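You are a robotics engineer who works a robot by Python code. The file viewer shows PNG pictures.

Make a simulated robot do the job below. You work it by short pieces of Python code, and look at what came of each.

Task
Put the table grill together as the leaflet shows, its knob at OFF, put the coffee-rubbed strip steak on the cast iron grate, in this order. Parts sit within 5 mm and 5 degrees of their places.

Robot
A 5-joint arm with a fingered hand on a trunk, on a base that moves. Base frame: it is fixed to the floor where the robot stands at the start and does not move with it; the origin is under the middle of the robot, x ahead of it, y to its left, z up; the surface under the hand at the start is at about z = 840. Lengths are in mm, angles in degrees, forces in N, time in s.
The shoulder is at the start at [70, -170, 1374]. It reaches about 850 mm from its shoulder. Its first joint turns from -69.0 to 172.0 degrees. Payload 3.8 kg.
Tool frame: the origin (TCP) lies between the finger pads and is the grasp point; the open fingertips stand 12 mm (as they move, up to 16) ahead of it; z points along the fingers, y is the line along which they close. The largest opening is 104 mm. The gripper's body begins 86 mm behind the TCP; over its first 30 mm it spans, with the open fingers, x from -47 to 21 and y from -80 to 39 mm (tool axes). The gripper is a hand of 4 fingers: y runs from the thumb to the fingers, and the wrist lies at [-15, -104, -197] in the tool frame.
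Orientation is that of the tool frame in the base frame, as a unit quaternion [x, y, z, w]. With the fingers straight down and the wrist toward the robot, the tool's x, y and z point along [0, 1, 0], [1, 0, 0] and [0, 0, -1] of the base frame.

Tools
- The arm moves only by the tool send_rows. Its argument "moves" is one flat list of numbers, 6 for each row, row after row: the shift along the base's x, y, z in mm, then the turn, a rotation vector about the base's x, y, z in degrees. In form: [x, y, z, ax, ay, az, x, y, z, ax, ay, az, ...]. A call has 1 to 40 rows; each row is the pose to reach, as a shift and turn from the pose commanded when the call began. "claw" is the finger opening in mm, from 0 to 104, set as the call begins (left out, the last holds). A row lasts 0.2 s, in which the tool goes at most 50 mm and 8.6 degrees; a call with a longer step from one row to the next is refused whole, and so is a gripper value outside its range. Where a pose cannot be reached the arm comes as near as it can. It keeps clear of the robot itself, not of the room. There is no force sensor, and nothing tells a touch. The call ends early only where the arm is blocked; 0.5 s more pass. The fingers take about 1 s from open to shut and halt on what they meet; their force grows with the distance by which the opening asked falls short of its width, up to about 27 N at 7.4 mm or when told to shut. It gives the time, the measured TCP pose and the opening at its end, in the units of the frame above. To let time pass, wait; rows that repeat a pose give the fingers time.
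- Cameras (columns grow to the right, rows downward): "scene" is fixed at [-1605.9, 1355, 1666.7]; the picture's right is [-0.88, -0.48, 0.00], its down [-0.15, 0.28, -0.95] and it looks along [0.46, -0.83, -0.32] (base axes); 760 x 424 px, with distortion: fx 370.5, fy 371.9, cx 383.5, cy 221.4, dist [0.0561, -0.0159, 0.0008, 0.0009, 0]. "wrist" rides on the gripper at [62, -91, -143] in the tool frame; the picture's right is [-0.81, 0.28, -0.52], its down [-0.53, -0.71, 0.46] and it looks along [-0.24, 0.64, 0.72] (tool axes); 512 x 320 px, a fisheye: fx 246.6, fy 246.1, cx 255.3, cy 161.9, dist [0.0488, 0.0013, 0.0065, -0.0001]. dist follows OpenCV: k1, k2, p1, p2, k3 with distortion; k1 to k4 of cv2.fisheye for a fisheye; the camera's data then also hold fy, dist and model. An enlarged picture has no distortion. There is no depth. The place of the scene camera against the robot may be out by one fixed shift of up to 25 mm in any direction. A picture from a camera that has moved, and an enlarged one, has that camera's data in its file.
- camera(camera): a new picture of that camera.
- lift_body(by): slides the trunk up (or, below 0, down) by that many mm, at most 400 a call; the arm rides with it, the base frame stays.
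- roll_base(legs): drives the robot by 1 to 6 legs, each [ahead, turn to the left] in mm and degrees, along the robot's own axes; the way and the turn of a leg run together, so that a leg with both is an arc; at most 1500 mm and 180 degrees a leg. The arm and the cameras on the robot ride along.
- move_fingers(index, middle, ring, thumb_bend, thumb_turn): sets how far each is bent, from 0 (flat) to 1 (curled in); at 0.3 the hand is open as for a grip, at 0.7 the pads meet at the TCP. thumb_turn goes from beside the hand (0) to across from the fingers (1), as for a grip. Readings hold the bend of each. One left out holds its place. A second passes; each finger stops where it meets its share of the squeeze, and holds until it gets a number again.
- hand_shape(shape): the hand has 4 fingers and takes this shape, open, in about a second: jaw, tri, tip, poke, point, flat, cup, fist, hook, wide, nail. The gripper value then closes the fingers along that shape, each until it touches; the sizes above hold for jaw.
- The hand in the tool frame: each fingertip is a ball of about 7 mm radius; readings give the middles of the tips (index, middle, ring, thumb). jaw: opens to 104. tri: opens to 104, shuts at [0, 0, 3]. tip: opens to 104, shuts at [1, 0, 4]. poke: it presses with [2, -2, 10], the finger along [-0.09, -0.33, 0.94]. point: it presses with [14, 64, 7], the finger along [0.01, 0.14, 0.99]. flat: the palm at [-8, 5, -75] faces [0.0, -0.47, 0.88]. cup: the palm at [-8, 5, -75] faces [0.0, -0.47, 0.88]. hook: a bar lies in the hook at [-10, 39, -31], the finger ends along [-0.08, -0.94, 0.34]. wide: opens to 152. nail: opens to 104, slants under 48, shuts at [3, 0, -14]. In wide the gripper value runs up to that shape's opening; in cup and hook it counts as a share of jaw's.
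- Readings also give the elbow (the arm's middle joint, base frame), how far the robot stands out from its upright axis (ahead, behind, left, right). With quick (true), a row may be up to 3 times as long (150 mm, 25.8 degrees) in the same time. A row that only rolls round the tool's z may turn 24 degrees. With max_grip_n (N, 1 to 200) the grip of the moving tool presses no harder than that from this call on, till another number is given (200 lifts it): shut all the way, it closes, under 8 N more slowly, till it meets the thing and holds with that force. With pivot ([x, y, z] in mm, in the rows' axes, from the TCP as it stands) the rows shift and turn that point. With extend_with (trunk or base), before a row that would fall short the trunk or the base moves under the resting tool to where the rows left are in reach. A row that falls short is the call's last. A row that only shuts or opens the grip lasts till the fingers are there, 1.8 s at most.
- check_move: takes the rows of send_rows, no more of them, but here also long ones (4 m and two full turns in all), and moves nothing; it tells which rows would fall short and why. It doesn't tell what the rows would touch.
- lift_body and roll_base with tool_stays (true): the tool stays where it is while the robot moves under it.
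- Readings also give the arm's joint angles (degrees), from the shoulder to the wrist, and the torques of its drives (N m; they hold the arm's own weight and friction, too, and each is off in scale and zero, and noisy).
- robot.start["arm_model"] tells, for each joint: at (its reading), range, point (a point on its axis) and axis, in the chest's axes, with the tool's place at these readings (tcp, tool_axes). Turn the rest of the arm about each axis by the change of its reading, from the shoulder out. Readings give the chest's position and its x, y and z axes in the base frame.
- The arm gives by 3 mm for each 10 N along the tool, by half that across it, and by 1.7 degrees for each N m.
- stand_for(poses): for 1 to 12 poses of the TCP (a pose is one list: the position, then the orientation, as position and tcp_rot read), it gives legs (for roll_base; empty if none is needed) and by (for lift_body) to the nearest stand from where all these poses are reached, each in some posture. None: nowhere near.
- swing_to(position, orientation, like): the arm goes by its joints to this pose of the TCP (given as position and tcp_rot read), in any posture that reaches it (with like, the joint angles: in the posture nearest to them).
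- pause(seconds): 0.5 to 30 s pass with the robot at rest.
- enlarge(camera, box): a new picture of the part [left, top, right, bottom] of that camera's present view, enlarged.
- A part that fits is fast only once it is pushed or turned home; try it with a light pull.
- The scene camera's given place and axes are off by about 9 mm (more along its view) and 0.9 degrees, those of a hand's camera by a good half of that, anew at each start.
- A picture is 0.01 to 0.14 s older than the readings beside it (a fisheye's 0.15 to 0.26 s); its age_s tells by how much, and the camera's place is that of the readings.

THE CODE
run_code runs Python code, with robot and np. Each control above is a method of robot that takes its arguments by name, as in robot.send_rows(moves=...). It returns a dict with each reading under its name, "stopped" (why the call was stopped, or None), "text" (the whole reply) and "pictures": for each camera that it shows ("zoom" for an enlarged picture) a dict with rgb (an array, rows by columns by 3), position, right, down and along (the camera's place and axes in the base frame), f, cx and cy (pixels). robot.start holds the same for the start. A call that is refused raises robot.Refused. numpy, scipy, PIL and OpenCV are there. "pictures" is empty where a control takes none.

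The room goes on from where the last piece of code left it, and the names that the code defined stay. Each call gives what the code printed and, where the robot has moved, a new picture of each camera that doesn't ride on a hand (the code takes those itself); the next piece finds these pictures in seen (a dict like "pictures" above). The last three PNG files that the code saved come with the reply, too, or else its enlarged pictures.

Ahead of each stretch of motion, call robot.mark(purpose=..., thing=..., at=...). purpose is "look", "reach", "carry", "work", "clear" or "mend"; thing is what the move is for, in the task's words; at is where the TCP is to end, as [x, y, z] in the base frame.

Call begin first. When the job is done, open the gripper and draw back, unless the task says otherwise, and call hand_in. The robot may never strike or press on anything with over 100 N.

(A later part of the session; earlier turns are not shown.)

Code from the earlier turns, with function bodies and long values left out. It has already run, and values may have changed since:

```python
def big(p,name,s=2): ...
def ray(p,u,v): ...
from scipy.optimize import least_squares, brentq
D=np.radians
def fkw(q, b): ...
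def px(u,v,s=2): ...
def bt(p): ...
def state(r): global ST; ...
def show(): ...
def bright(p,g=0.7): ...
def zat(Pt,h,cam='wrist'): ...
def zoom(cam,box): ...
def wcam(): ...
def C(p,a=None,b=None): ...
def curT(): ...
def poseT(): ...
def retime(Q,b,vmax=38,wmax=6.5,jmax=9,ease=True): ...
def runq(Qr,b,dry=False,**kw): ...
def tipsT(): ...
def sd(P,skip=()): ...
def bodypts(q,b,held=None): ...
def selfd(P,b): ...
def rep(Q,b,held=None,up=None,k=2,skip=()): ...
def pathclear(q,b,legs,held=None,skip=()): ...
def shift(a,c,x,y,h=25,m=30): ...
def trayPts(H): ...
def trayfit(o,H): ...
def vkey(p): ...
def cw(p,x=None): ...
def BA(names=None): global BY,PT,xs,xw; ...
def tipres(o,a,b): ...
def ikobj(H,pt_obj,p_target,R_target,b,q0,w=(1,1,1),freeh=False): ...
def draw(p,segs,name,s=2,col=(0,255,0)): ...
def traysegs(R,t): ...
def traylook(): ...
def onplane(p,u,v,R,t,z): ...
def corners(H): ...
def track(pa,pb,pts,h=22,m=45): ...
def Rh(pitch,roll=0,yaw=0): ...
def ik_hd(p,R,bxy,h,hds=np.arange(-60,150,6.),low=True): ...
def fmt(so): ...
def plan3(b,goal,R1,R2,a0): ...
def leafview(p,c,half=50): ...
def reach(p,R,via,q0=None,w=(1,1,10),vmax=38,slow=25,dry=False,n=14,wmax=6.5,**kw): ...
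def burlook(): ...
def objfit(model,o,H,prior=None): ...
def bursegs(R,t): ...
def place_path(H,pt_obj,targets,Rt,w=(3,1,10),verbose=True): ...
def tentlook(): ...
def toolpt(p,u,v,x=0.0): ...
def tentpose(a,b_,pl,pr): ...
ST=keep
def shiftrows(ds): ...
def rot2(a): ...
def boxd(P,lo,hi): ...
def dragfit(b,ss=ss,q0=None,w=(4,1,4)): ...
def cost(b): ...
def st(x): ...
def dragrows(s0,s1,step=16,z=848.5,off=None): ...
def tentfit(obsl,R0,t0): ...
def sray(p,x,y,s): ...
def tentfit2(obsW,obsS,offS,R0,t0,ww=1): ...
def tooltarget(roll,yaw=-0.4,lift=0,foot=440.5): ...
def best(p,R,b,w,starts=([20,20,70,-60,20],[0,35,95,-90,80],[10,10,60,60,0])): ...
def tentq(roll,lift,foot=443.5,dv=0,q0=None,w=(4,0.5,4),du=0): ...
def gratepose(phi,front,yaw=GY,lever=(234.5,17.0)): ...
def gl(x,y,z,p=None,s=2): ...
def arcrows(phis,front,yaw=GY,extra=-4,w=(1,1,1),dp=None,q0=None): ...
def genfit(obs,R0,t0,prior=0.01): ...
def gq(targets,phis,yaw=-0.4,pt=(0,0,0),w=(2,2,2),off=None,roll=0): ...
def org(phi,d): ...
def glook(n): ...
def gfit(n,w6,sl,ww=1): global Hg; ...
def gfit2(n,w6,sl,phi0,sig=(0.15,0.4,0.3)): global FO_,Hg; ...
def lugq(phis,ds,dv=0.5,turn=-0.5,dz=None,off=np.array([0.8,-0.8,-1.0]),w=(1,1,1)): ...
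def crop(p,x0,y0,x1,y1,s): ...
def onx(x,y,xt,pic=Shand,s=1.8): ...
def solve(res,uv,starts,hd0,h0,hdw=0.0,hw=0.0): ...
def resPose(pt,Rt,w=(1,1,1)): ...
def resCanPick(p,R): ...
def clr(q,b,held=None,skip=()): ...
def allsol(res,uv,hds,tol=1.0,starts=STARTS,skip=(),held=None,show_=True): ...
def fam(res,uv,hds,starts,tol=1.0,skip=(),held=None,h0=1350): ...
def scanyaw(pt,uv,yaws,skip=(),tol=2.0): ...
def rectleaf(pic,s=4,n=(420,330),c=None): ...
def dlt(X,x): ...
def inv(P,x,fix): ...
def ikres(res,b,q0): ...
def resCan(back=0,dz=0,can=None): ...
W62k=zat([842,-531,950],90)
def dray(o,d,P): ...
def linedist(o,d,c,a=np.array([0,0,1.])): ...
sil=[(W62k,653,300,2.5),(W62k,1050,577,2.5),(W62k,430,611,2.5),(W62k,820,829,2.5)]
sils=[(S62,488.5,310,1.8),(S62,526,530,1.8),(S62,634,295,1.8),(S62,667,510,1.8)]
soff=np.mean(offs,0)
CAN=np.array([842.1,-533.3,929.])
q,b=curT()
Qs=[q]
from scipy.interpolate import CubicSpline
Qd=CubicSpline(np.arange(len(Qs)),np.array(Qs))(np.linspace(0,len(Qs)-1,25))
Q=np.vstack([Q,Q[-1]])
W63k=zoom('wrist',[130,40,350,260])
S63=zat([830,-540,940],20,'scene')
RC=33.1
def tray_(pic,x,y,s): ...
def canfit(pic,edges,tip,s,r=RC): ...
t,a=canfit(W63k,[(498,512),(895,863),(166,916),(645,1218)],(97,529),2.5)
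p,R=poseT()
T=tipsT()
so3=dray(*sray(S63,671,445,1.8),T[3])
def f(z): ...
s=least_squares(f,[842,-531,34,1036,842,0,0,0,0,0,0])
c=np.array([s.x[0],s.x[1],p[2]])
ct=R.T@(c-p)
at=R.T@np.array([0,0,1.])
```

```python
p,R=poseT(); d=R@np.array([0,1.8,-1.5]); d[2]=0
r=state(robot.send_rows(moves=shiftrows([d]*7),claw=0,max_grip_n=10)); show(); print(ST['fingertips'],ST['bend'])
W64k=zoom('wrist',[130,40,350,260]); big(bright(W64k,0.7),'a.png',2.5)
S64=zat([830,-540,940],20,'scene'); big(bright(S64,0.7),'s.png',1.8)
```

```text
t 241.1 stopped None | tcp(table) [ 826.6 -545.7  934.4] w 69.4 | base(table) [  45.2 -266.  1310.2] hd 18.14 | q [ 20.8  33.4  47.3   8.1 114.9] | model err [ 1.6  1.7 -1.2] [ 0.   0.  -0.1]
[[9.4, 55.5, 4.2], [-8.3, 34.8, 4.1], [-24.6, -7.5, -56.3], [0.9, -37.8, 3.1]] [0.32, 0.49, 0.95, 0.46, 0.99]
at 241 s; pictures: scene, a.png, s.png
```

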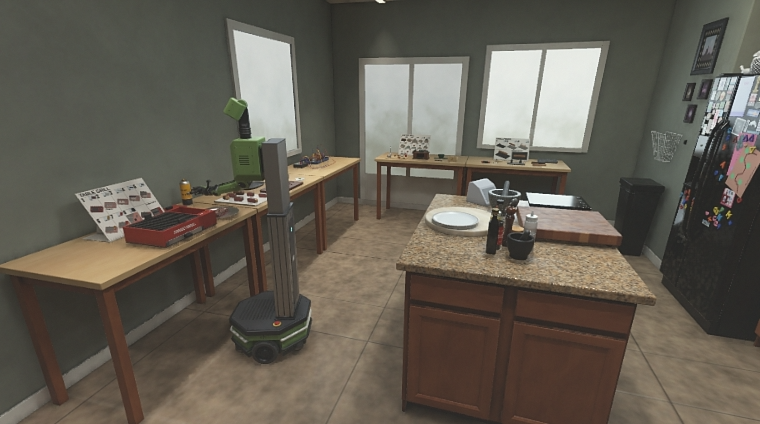

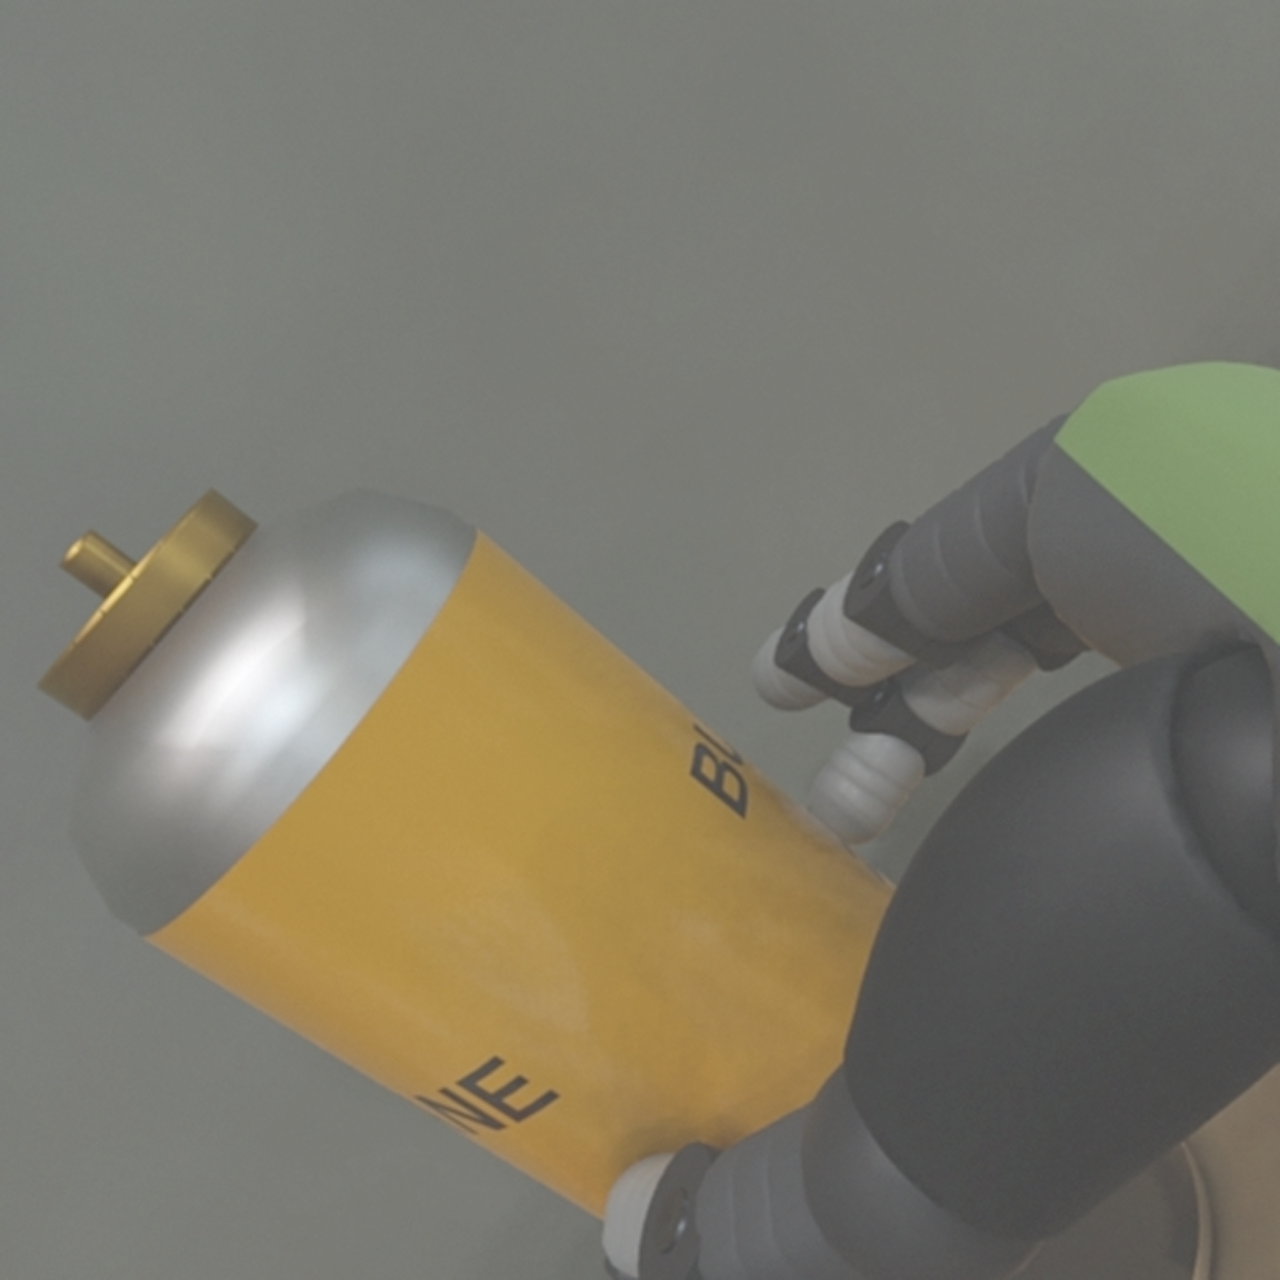

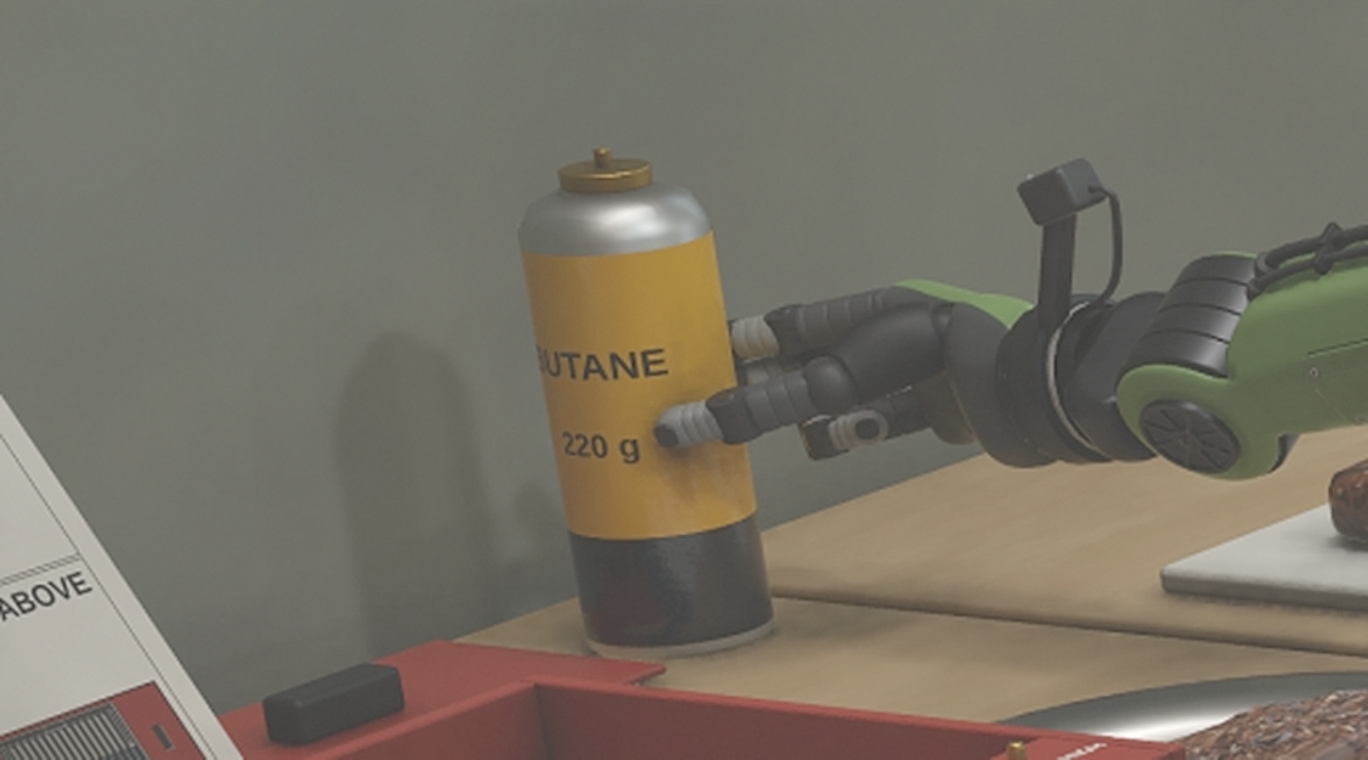

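```python
c=robot.camera(camera='wrist'); print({k:v for k,v in c.items() if k not in('pictures',)})
z=zoom('wrist',[240,110,330,200]); big(bright(z,0.6),'a.png',2.5)
t,a=canfit(W64k,[(477,531),(890,887),(145,937),(600,1218)],(76,548),2.5)
```

```text
{'stopped': None, 'text': 'taken', 'taken': ''}
tip [103.9  -1.5  -0.9] axis tilt z 11.1 y -0.3 axis at x=0 [ 0.  -1.  19.4] res [ 0. -0. -0.  0. -0.  0. -0.]
at 241 s; pictures: a.png
```

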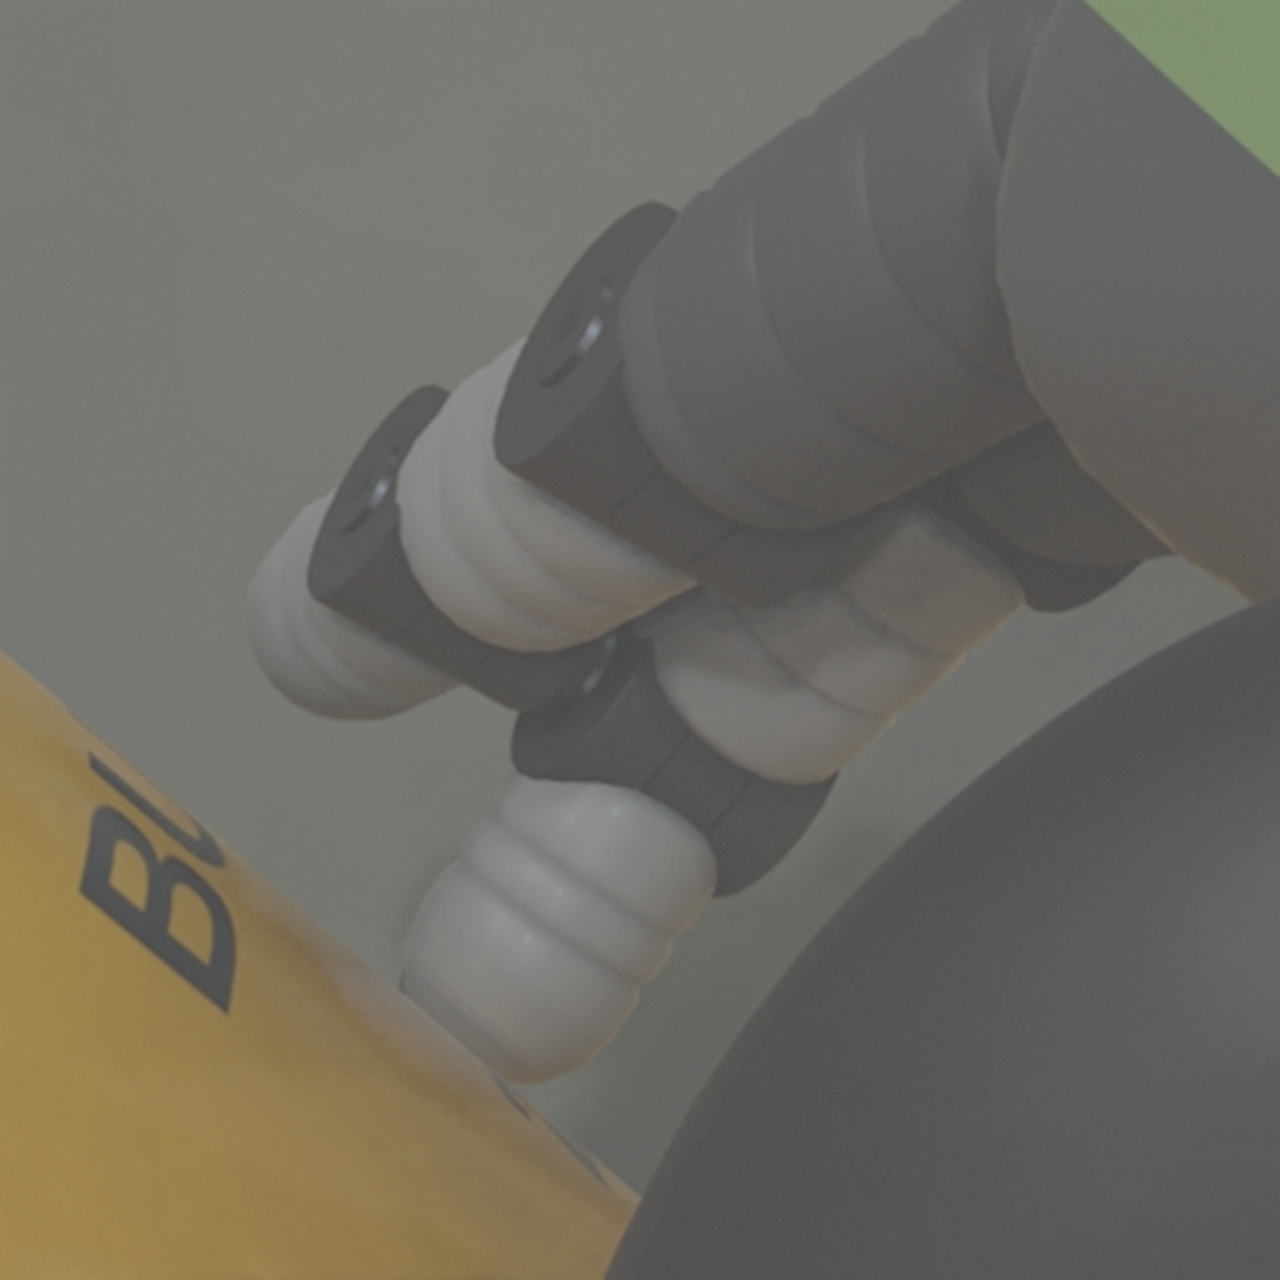

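```python
r=state(robot.move_fingers(index=0.7)); show(); print(ST['fingertips'],ST['bend']); print(r['text'][:300])
W65k=zoom('wrist',[130,40,350,260]); big(bright(W65k,0.7),'a.png',2.5)
```

```text
t 242.1 stopped None | tcp(table) [ 826.6 -546.   934.3] w 62.9 | base(table) [  45.2 -266.1 1310.2] hd 18.14 | q [ 20.8  33.5  47.3   8.1 114.9] | model err [ 1.9  1.  -0.5] [-0.  -0.  -0.1]
[[8.7, 39.2, 7.0], [-8.1, 33.6, 3.7], [-24.6, -7.5, -56.3], [0.9, -37.8, 3.1]] [0.42, 0.49, 0.95, 0.47, 1.0]
time_s: 242.1
position: [928.2, -346.1, 934.3]
tcp_rot: [0.698, 0.327, 0.577, -0.271]
width: 62.9
shape: fingers
bend: [0.42, 0.49, 0.95, 0.47, 1.0]
fingertips: [[8.7, 39.2, 7.0], [-8.1, 33.6, 3.7], [-24.6, -7.5, -56.3], [0.9, -37.8, 3.1]]
joint angles: [20.8, 33.5, 0.0, 47.3, 0.0, 8.1, 114.9]
joint
at 242 s; pictures: scene, a.png
```

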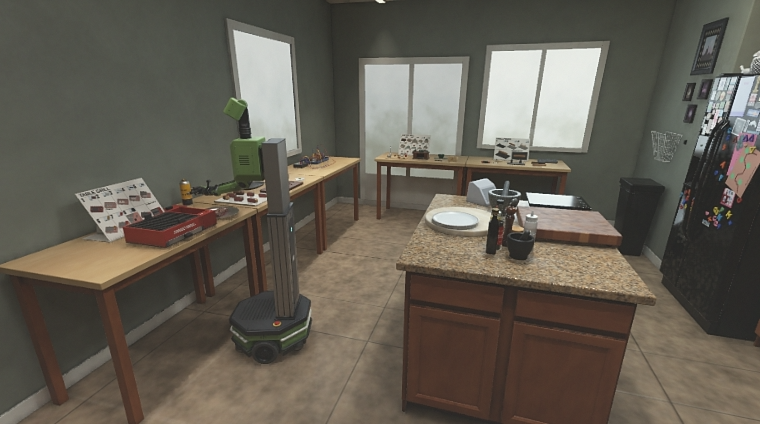

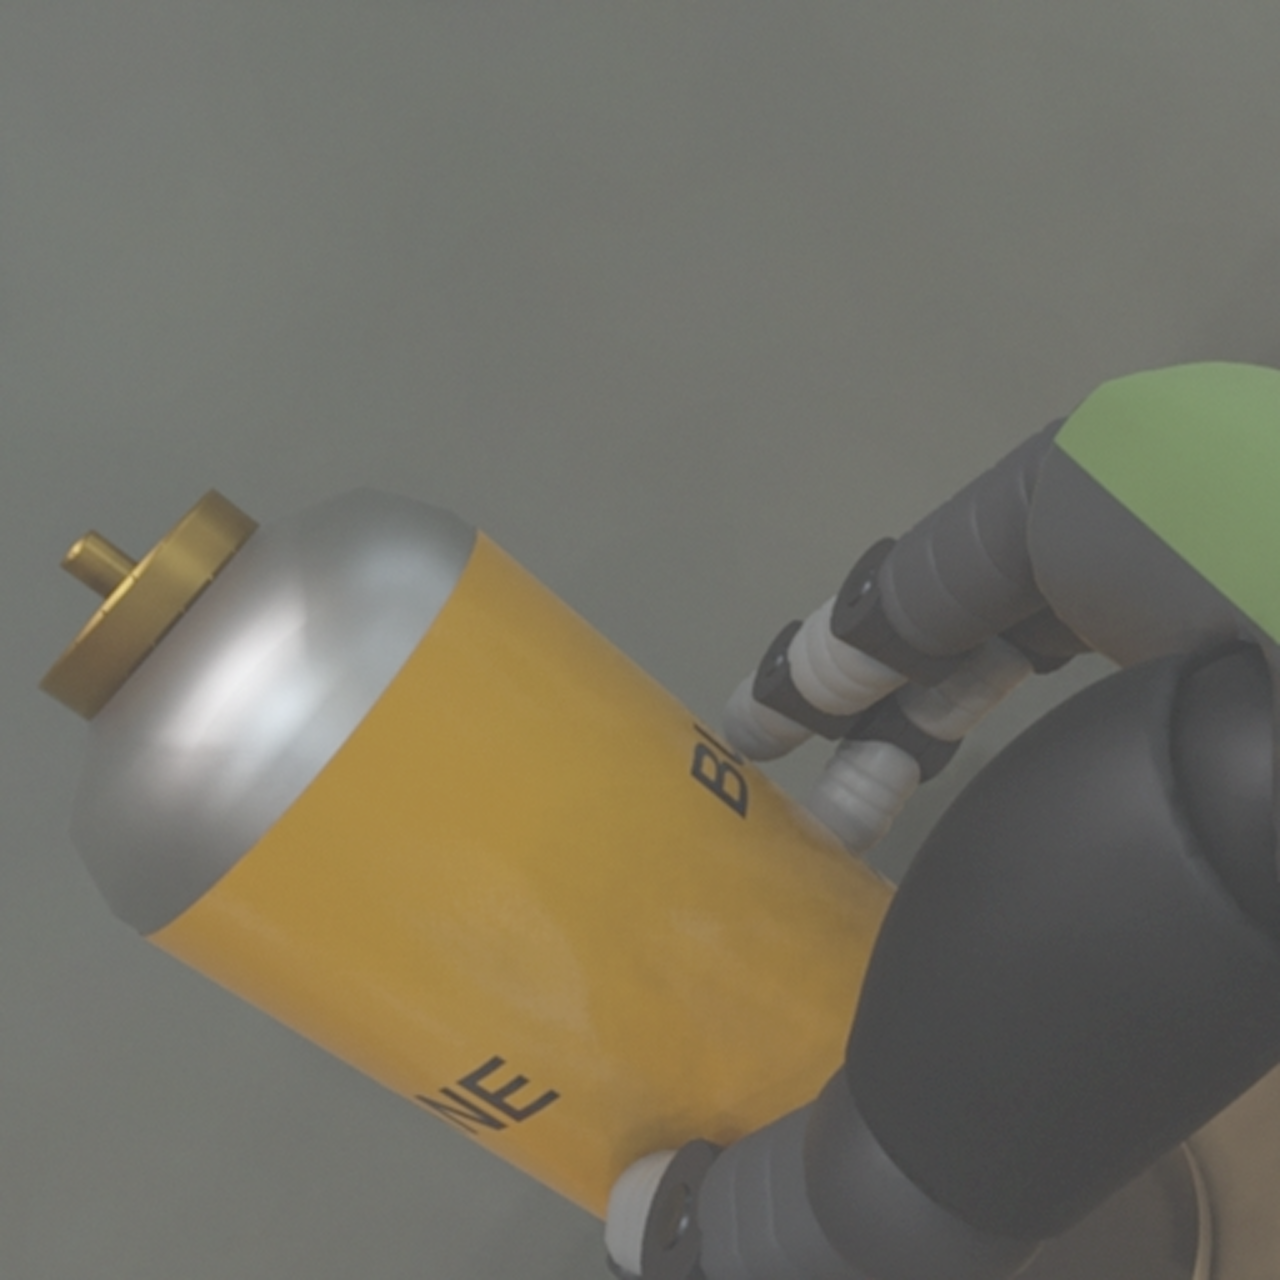

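```python
r=state(robot.send_rows(moves=[0]*6*4,claw=0,max_grip_n=22)); show(); print(ST['shape'],ST['fingertips'],ST['bend'])
W66k=zoom('wrist',[130,40,350,260]); big(bright(W66k,0.7),'a.png',2.5)
S66=zat([830,-540,940],20,'scene'); big(bright(S66,0.7),'s.png',1.8)
```

```text
t 243.4 stopped None | tcp(table) [ 826.7 -546.1  934.3] w 63.3 | base(table) [  45.3 -266.1 1310.2] hd 18.14 | q [ 20.8  33.5  47.2   8.1 114.9] | model err [ 1.8  0.5 -1.2] [-0.1  0.2 -0. ]
tri [[7.6, 41.4, 3.9], [-8.5, 35.2, 3.5], [-24.6, -7.5, -56.3], [0.2, -39.1, 3.0]] [0.44, 0.49, 0.95, 0.46, 1.0]
at 243 s; pictures: scene, a.png, s.png
```

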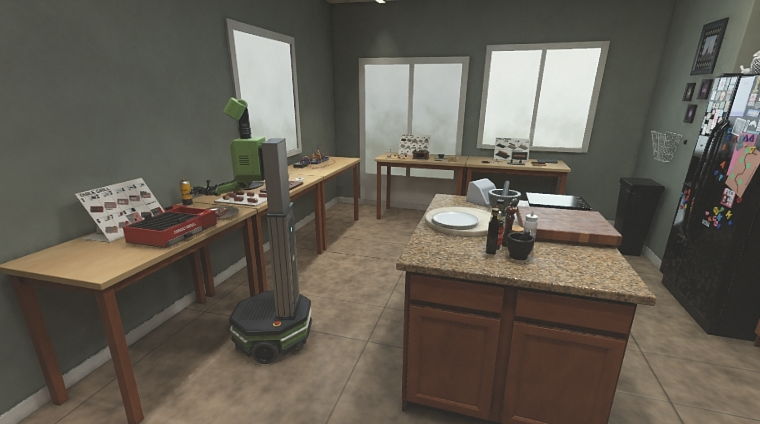

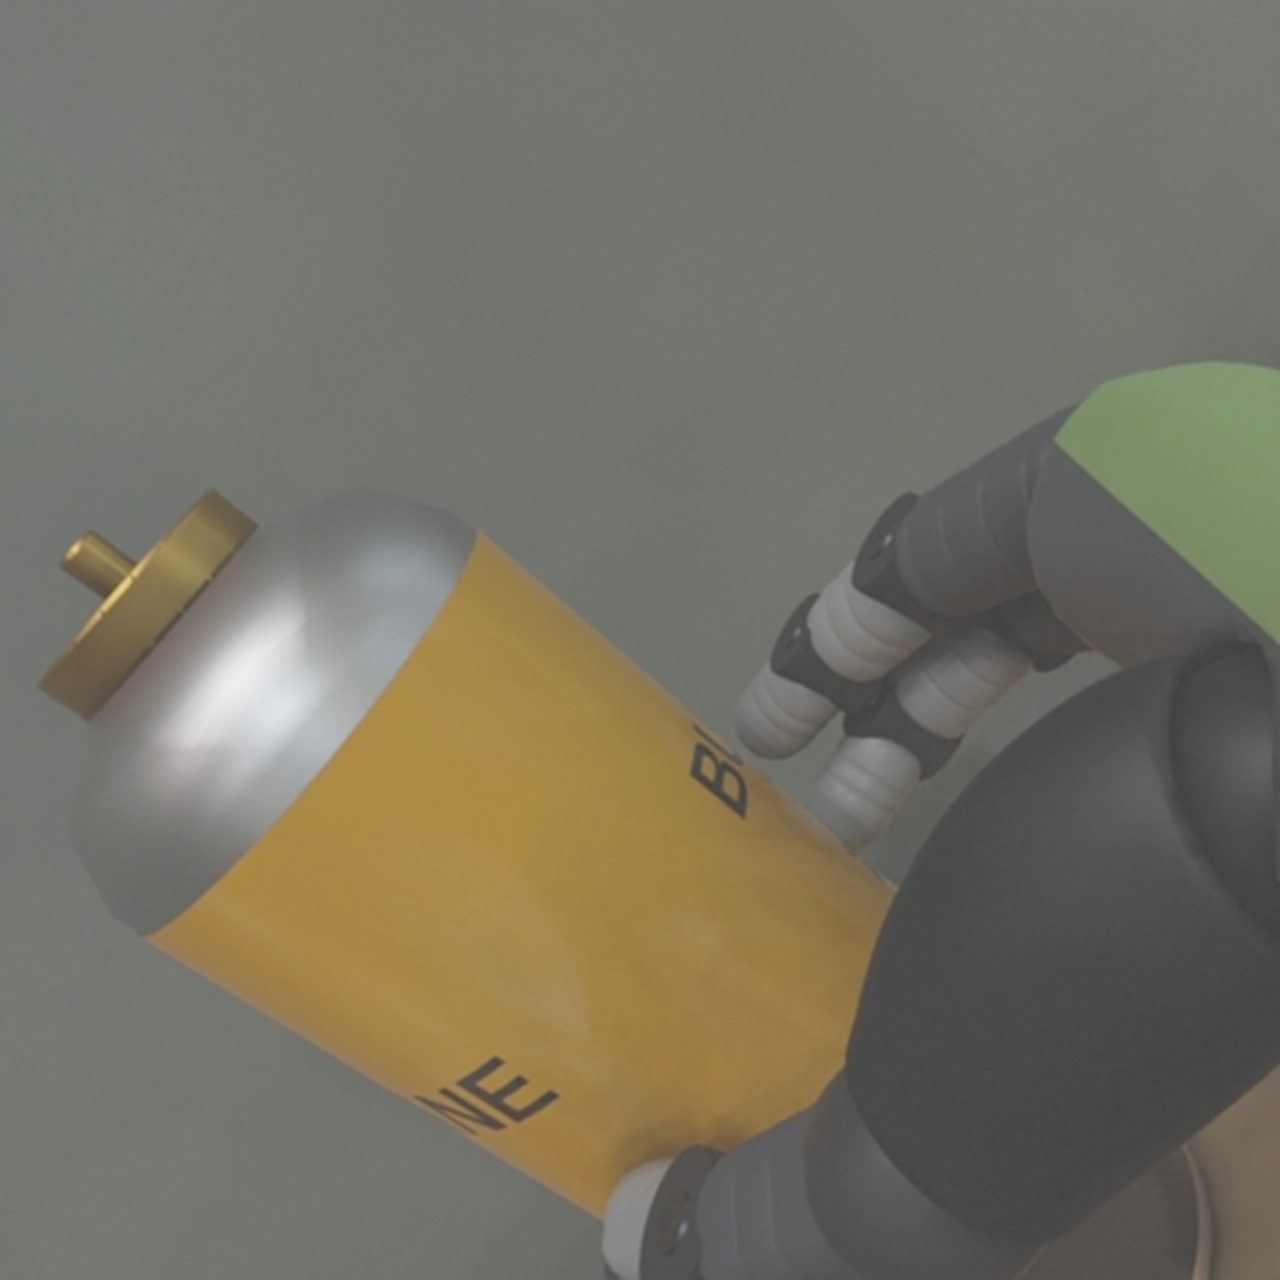

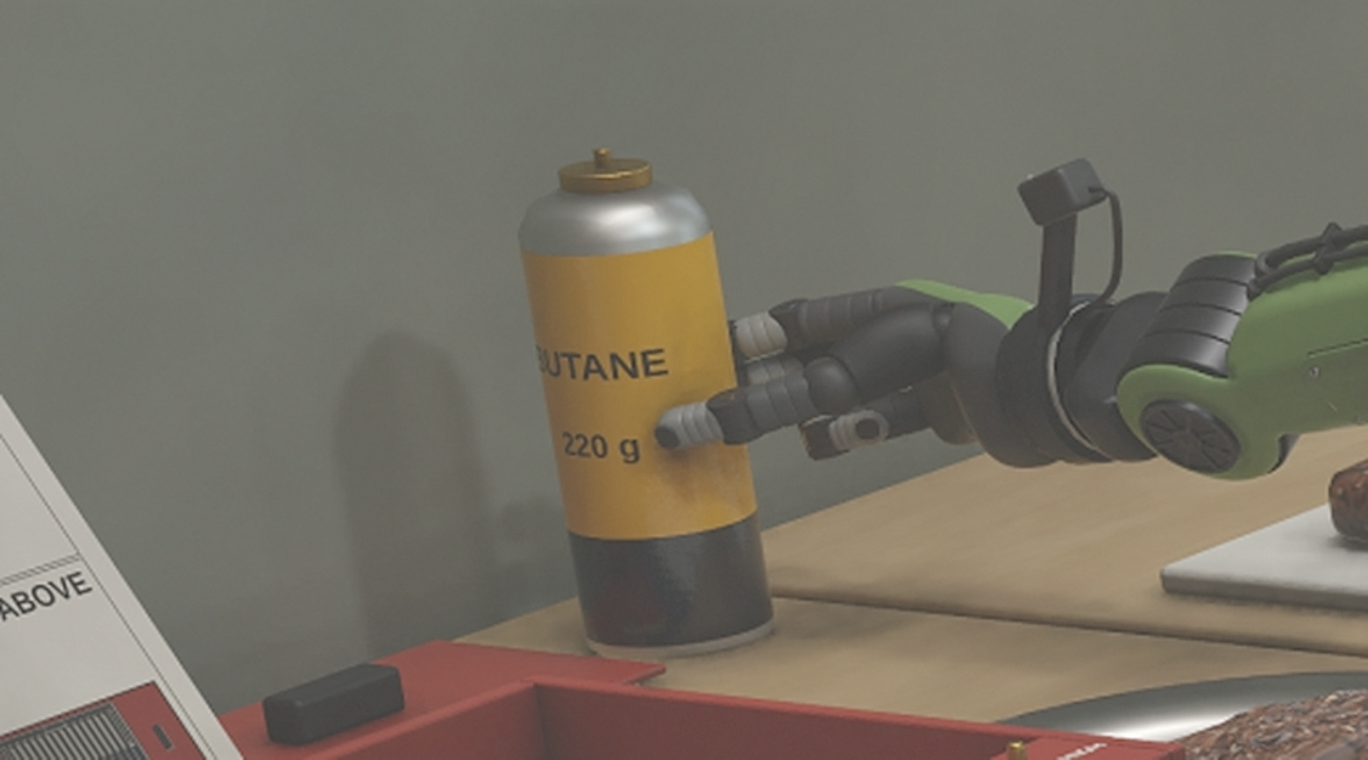

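```python
robot.mark(purpose="mend",thing="gas cartridge",at=bt([829,-544,934]).tolist())
p,R=poseT(); d=R@np.array([0,-0.8,2.6]); d[2]=0
r=state(robot.send_rows(moves=shiftrows([d*0,d*0.5,d,d]),claw=80,max_grip_n=200)); show(); print(ST['shape'],ST['fingertips'],ST['bend'])
W67k=zoom('wrist',[130,40,350,260]); big(bright(W67k,0.7),'a.png',2.5)
```

```text
t 244.6 stopped None | tcp(table) [ 828.9 -543.3  933.1] w 80.5 | base(table) [  45.3 -266.1 1310.2] hd 18.14 | q [ 21.3  33.1  46.8   8.2 114.4] | model err [1.3 1.1 0. ] [-0.1  0.1  0. ]
tri [[7.5, 46.5, 3.2], [-8.0, 47.3, 4.1], [-24.6, -7.5, -56.3], [-0.5, -47.8, 3.4]] [0.39, 0.39, 0.95, 0.39, 0.99]
at 245 s; pictures: scene, a.png
```

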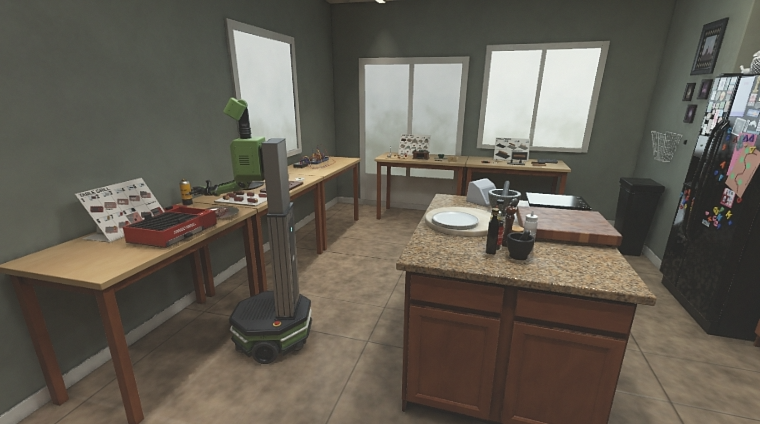

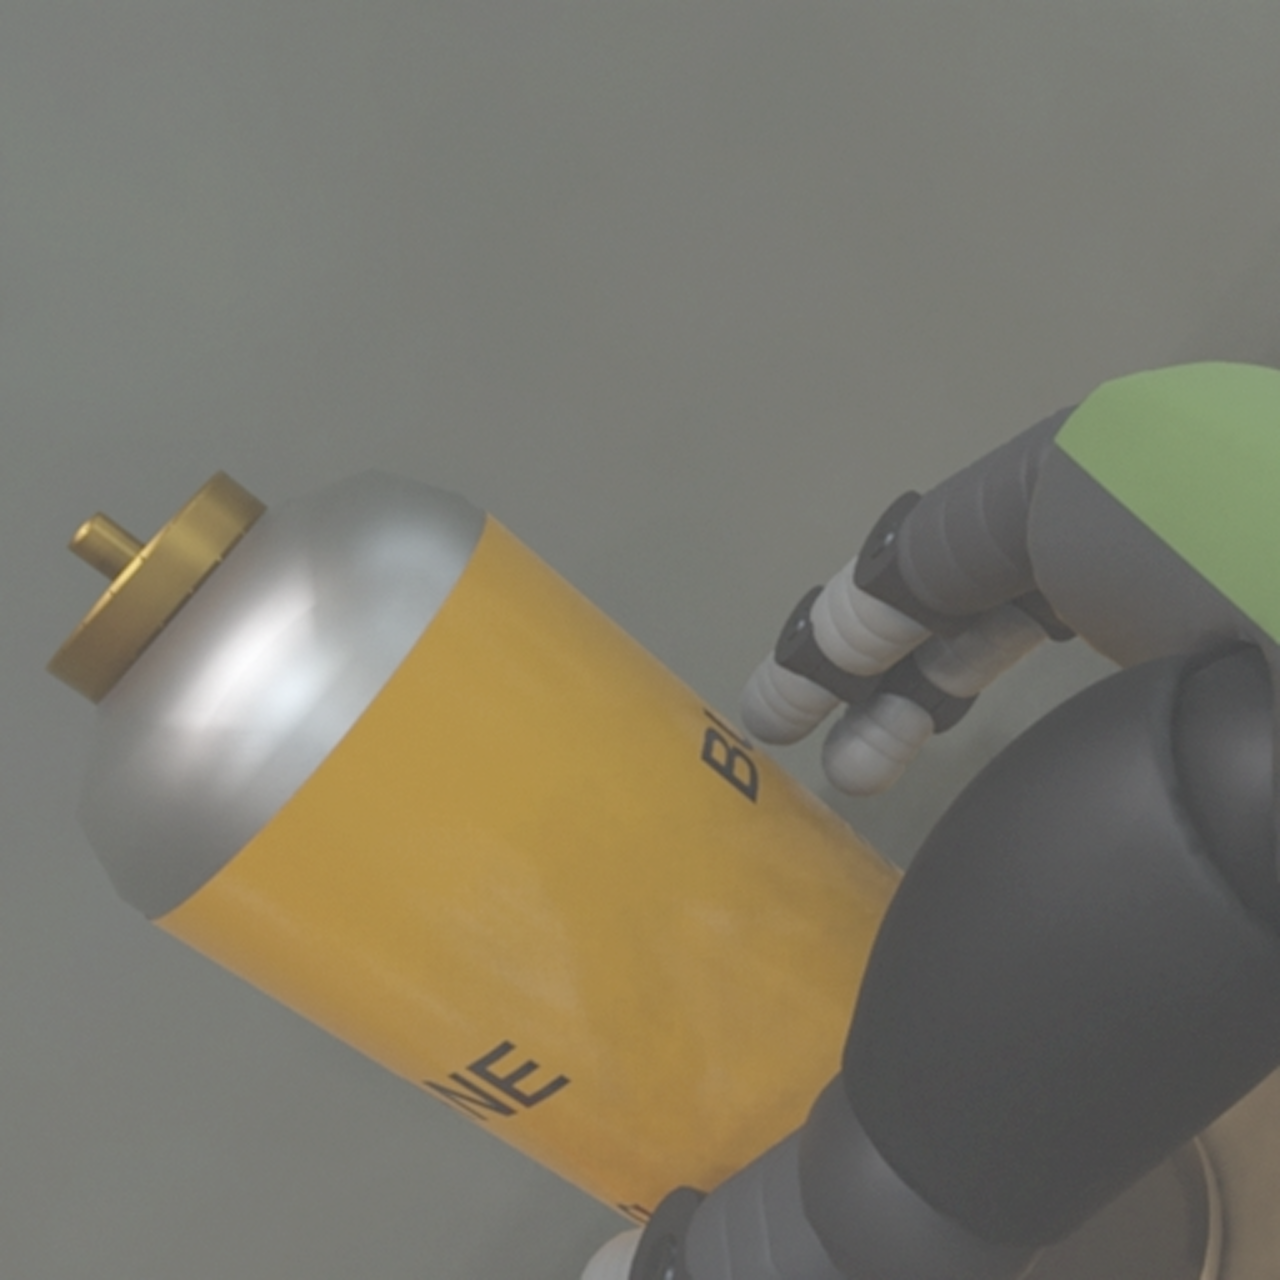

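```python
t,a=canfit(W67k,[(488,513),(903,875),(153,920),(640,1221)],(83,530),2.5)
r=state(robot.send_rows(moves=[0]*6*5,claw=0,max_grip_n=200)); show(); print(ST['shape'],ST['fingertips'],ST['bend'])
W68k=zoom('wrist',[130,40,350,260]); big(bright(W68k,0.7),'a.png',2.5)
S68=zat([830,-540,940],20,'scene'); big(bright(S68,0.7),'s.png',1.8)
```

```text
tip [103.4  -1.4  -4.2] axis tilt z 11.5 y -0.7 axis at x=0 [ 0.  -0.1 17. ] res [ 0.1 -0.  -0.1  0.  -0.   0.1 -0.1]
t 246.9 stopped None | tcp(table) [ 828.5 -543.6  933.2] w 49.2 | base(table) [  45.1 -266.2 1310.2] hd 18.14 | q [ 21.3  33.1  46.8   8.2 114.4] | model err [ 1.4  1.4 -0.1] [-0.1  0.1 -0.1]
tri [[7.7, 35.7, 4.3], [-8.9, 34.0, 4.3], [-25.7, -5.7, -64.6], [-0.2, -35.2, 2.9]] [0.48, 0.49, 1.0, 0.55, 1.0]
at 247 s; pictures: scene, a.png, s.png
```

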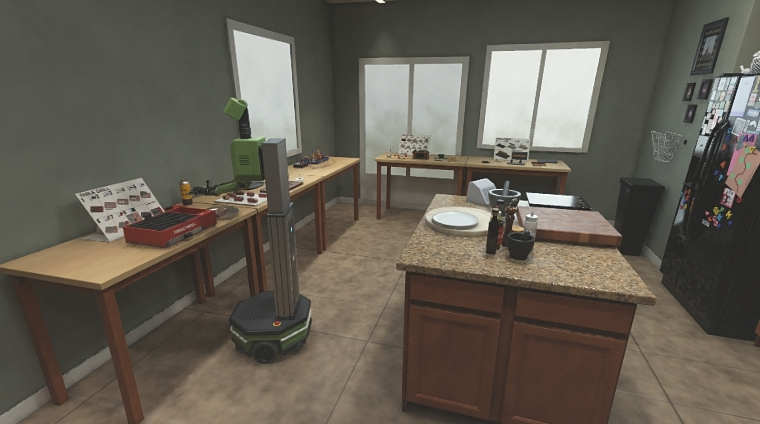

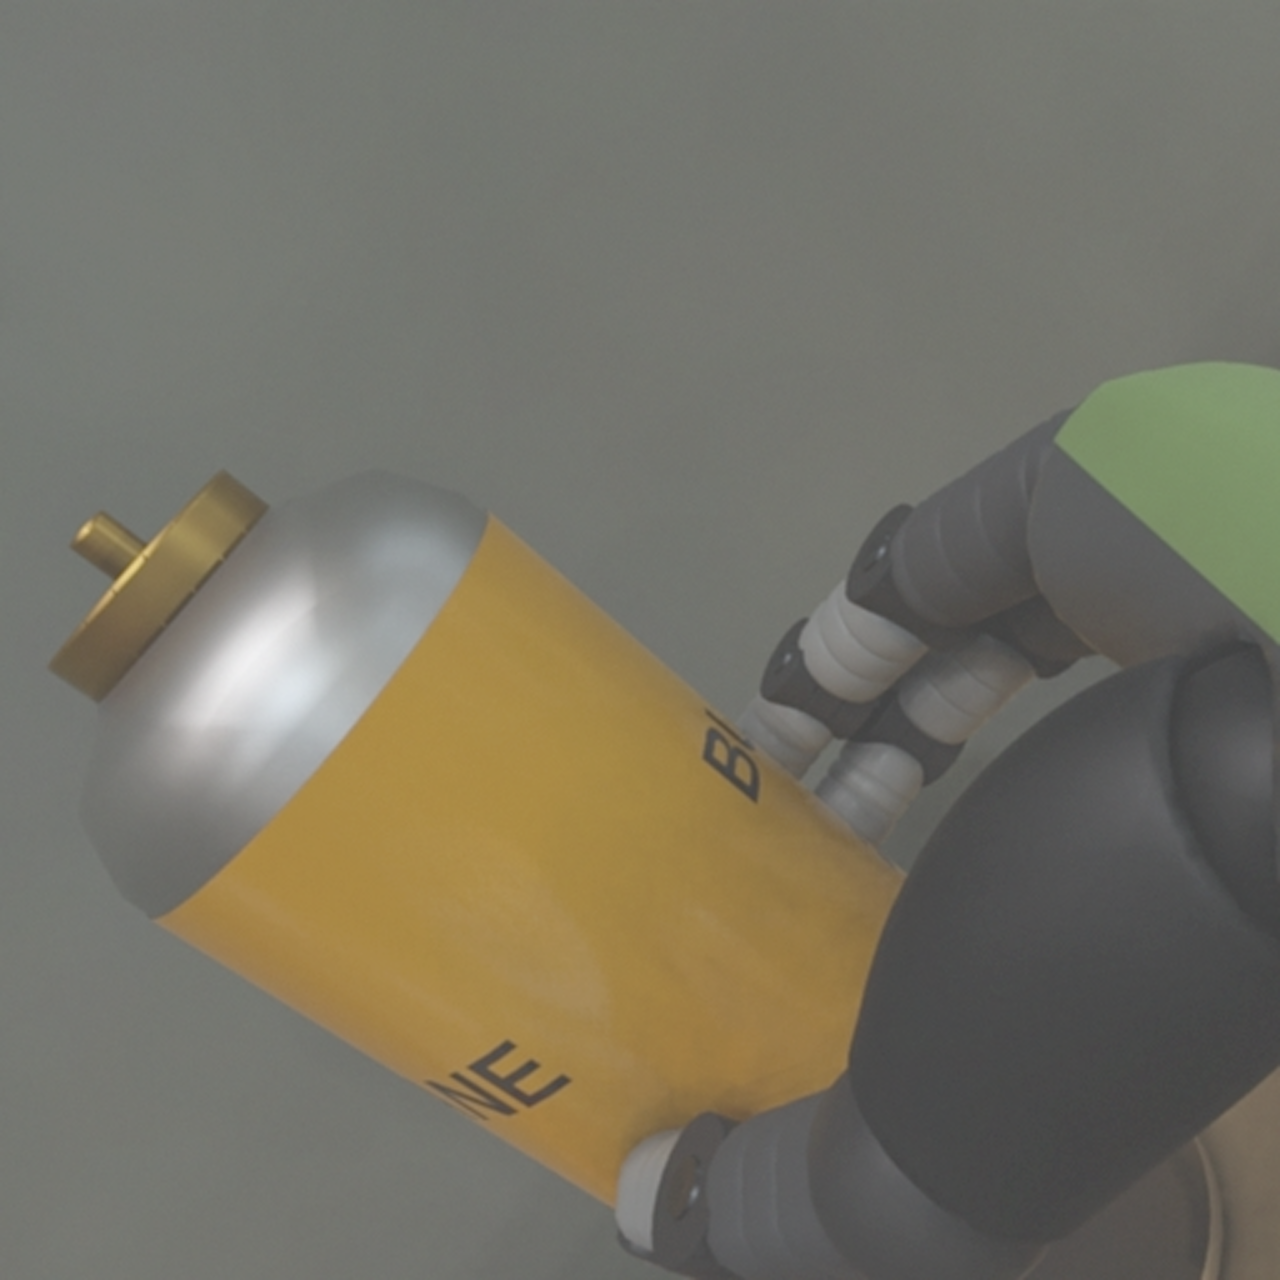

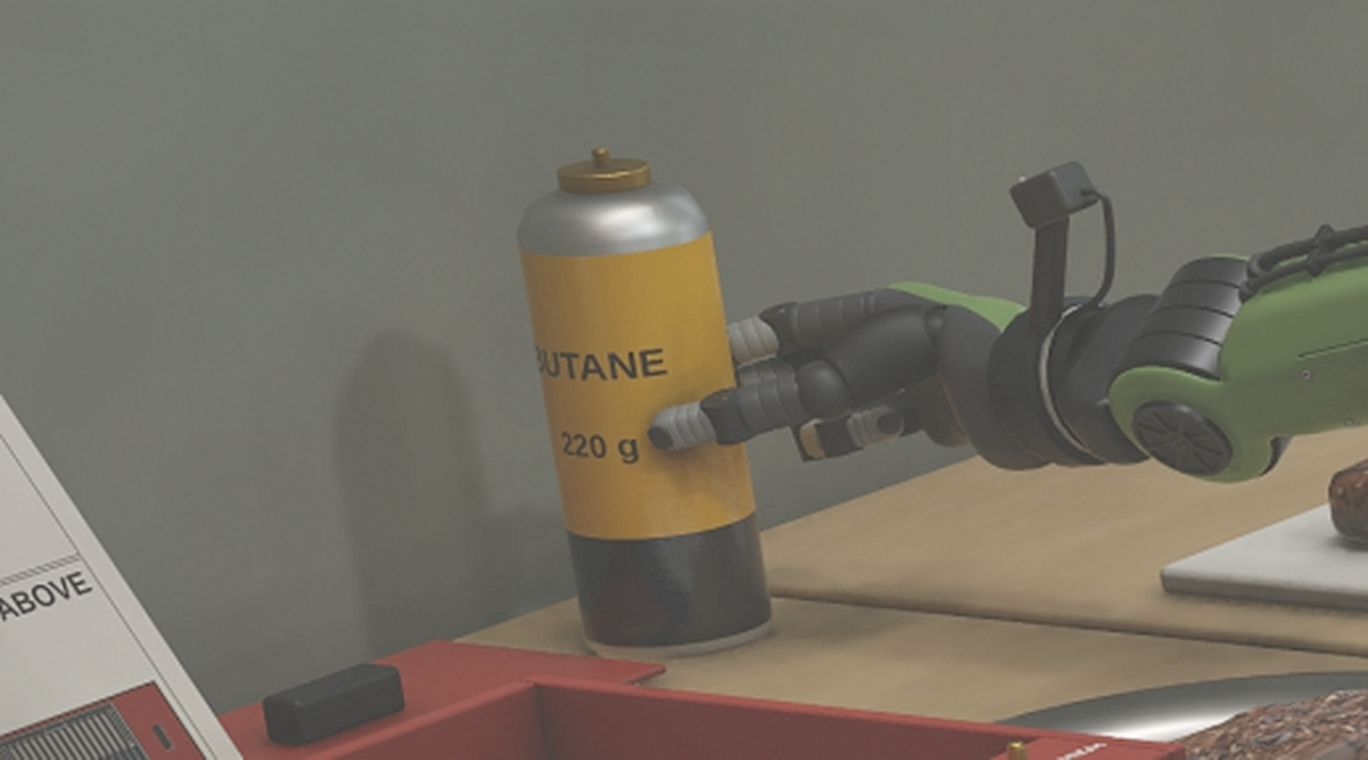

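```python
tipC,axC=canfit(W68k,[(490,513),(906,877),(155,919),(616,1204)],(85,529),2.5)
def canpts(t,a):
    e1=np.cross(a,[0,1,0]); e1/=np.linalg.norm(e1); e2=np.cross(a,e1)
    return np.array([t]+[t-a*s+33*(e1*np.cos(k)+e2*np.sin(k)) for s in (30,110,195) for k in np.arange(6)*np.pi/3])
HELD=canpts(tipC,axC)
def resPlace(zc=922,tilt=0,uc=490.8,vc=-154.8,wr=0.3,roll=0):
    at=np.array([-np.cos(D(tilt)),0,np.sin(D(tilt))])
    return lambda p,R: np.r_[p+R@(tipC-axC*97.5)-[uc,vc,zc],(R@axC-at)*57.3*2,(np.degrees(np.arcsin(R[2,1]))-roll)*wr,(R[1,1]<0)*100]
q,b=curT()
fam(resPlace(),b[:2],range(45,95,5),[[-53,94,105,-9,86],[-57,59,103,-6,51]],tol=0.5,skip=('can','body'),held=HELD)
robot.mark(purpose="carry",thing="gas cartridge",at=bt([490,-155,940]).tolist())
r=state(robot.lift_body(by=20)); show(); print(ST['fingertips'],ST['bend'])
W69k=zoom('wrist',[130,40,350,260]); big(bright(W69k,0.7),'a.png',2.5)
S69=zat([830,-540,940],20,'scene'); big(bright(S69,0.7),'s.png',1.8)
```

```text
tip [103.2  -1.3  -4.2] axis tilt z 11.7 y -0.9 axis at x=0 [ 0.   0.3 17.2] res [ 0.1 -0.  -0.1  0.  -0.   0.1 -0.1]
   err 0.0 [-43 124 138 -26  83] hd 45 h 1239 clr [ 46. 150.] E [ 520 -430 1357] zy -1
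   err 0.0 [-48 110 135 -29  73] hd 50 h 1287 clr [ 46. 155.] E [ 533 -445 1342] zy -1
   err 0.0 [-52  97 131 -30  63] hd 55 h 1328 clr [ 46. 162.] E [ 528 -459 1329] zy -1
   err 0.0 [-53  84 126 -28  54] hd 60 h 1368 clr [ 46. 174.] E [ 513 -469 1322] zy -1
   err 0.0 [-54  72 120 -24  46] hd 65 h 1410 clr [ 46. 195.] E [ 491 -472 1323] zy -1
   err 0.0 [-53  61 112 -19  38] hd 70 h 1453 clr [ 46. 224.] E [ 467 -467 1329] zy -1
t 247.9 stopped None | tcp(table) [ 829.5 -542.7  949.9] w 48.6 | base(table) [  45.5 -267.7 1329.1] hd 18.14 | q [ 21.   33.2  47.4   7.8 114.6] | model err [ 0.8 -1.   2.7] [ 0.1 -0.2 -0.1]
[[7.9, 34.4, 3.7], [-10.0, 34.2, 4.9], [-25.3, -4.6, -66.1], [-1.5, -34.4, 3.4]] [0.48, 0.49, 1.0, 0.58, 1.0]
at 248 s; pictures: scene, a.png, s.png
```

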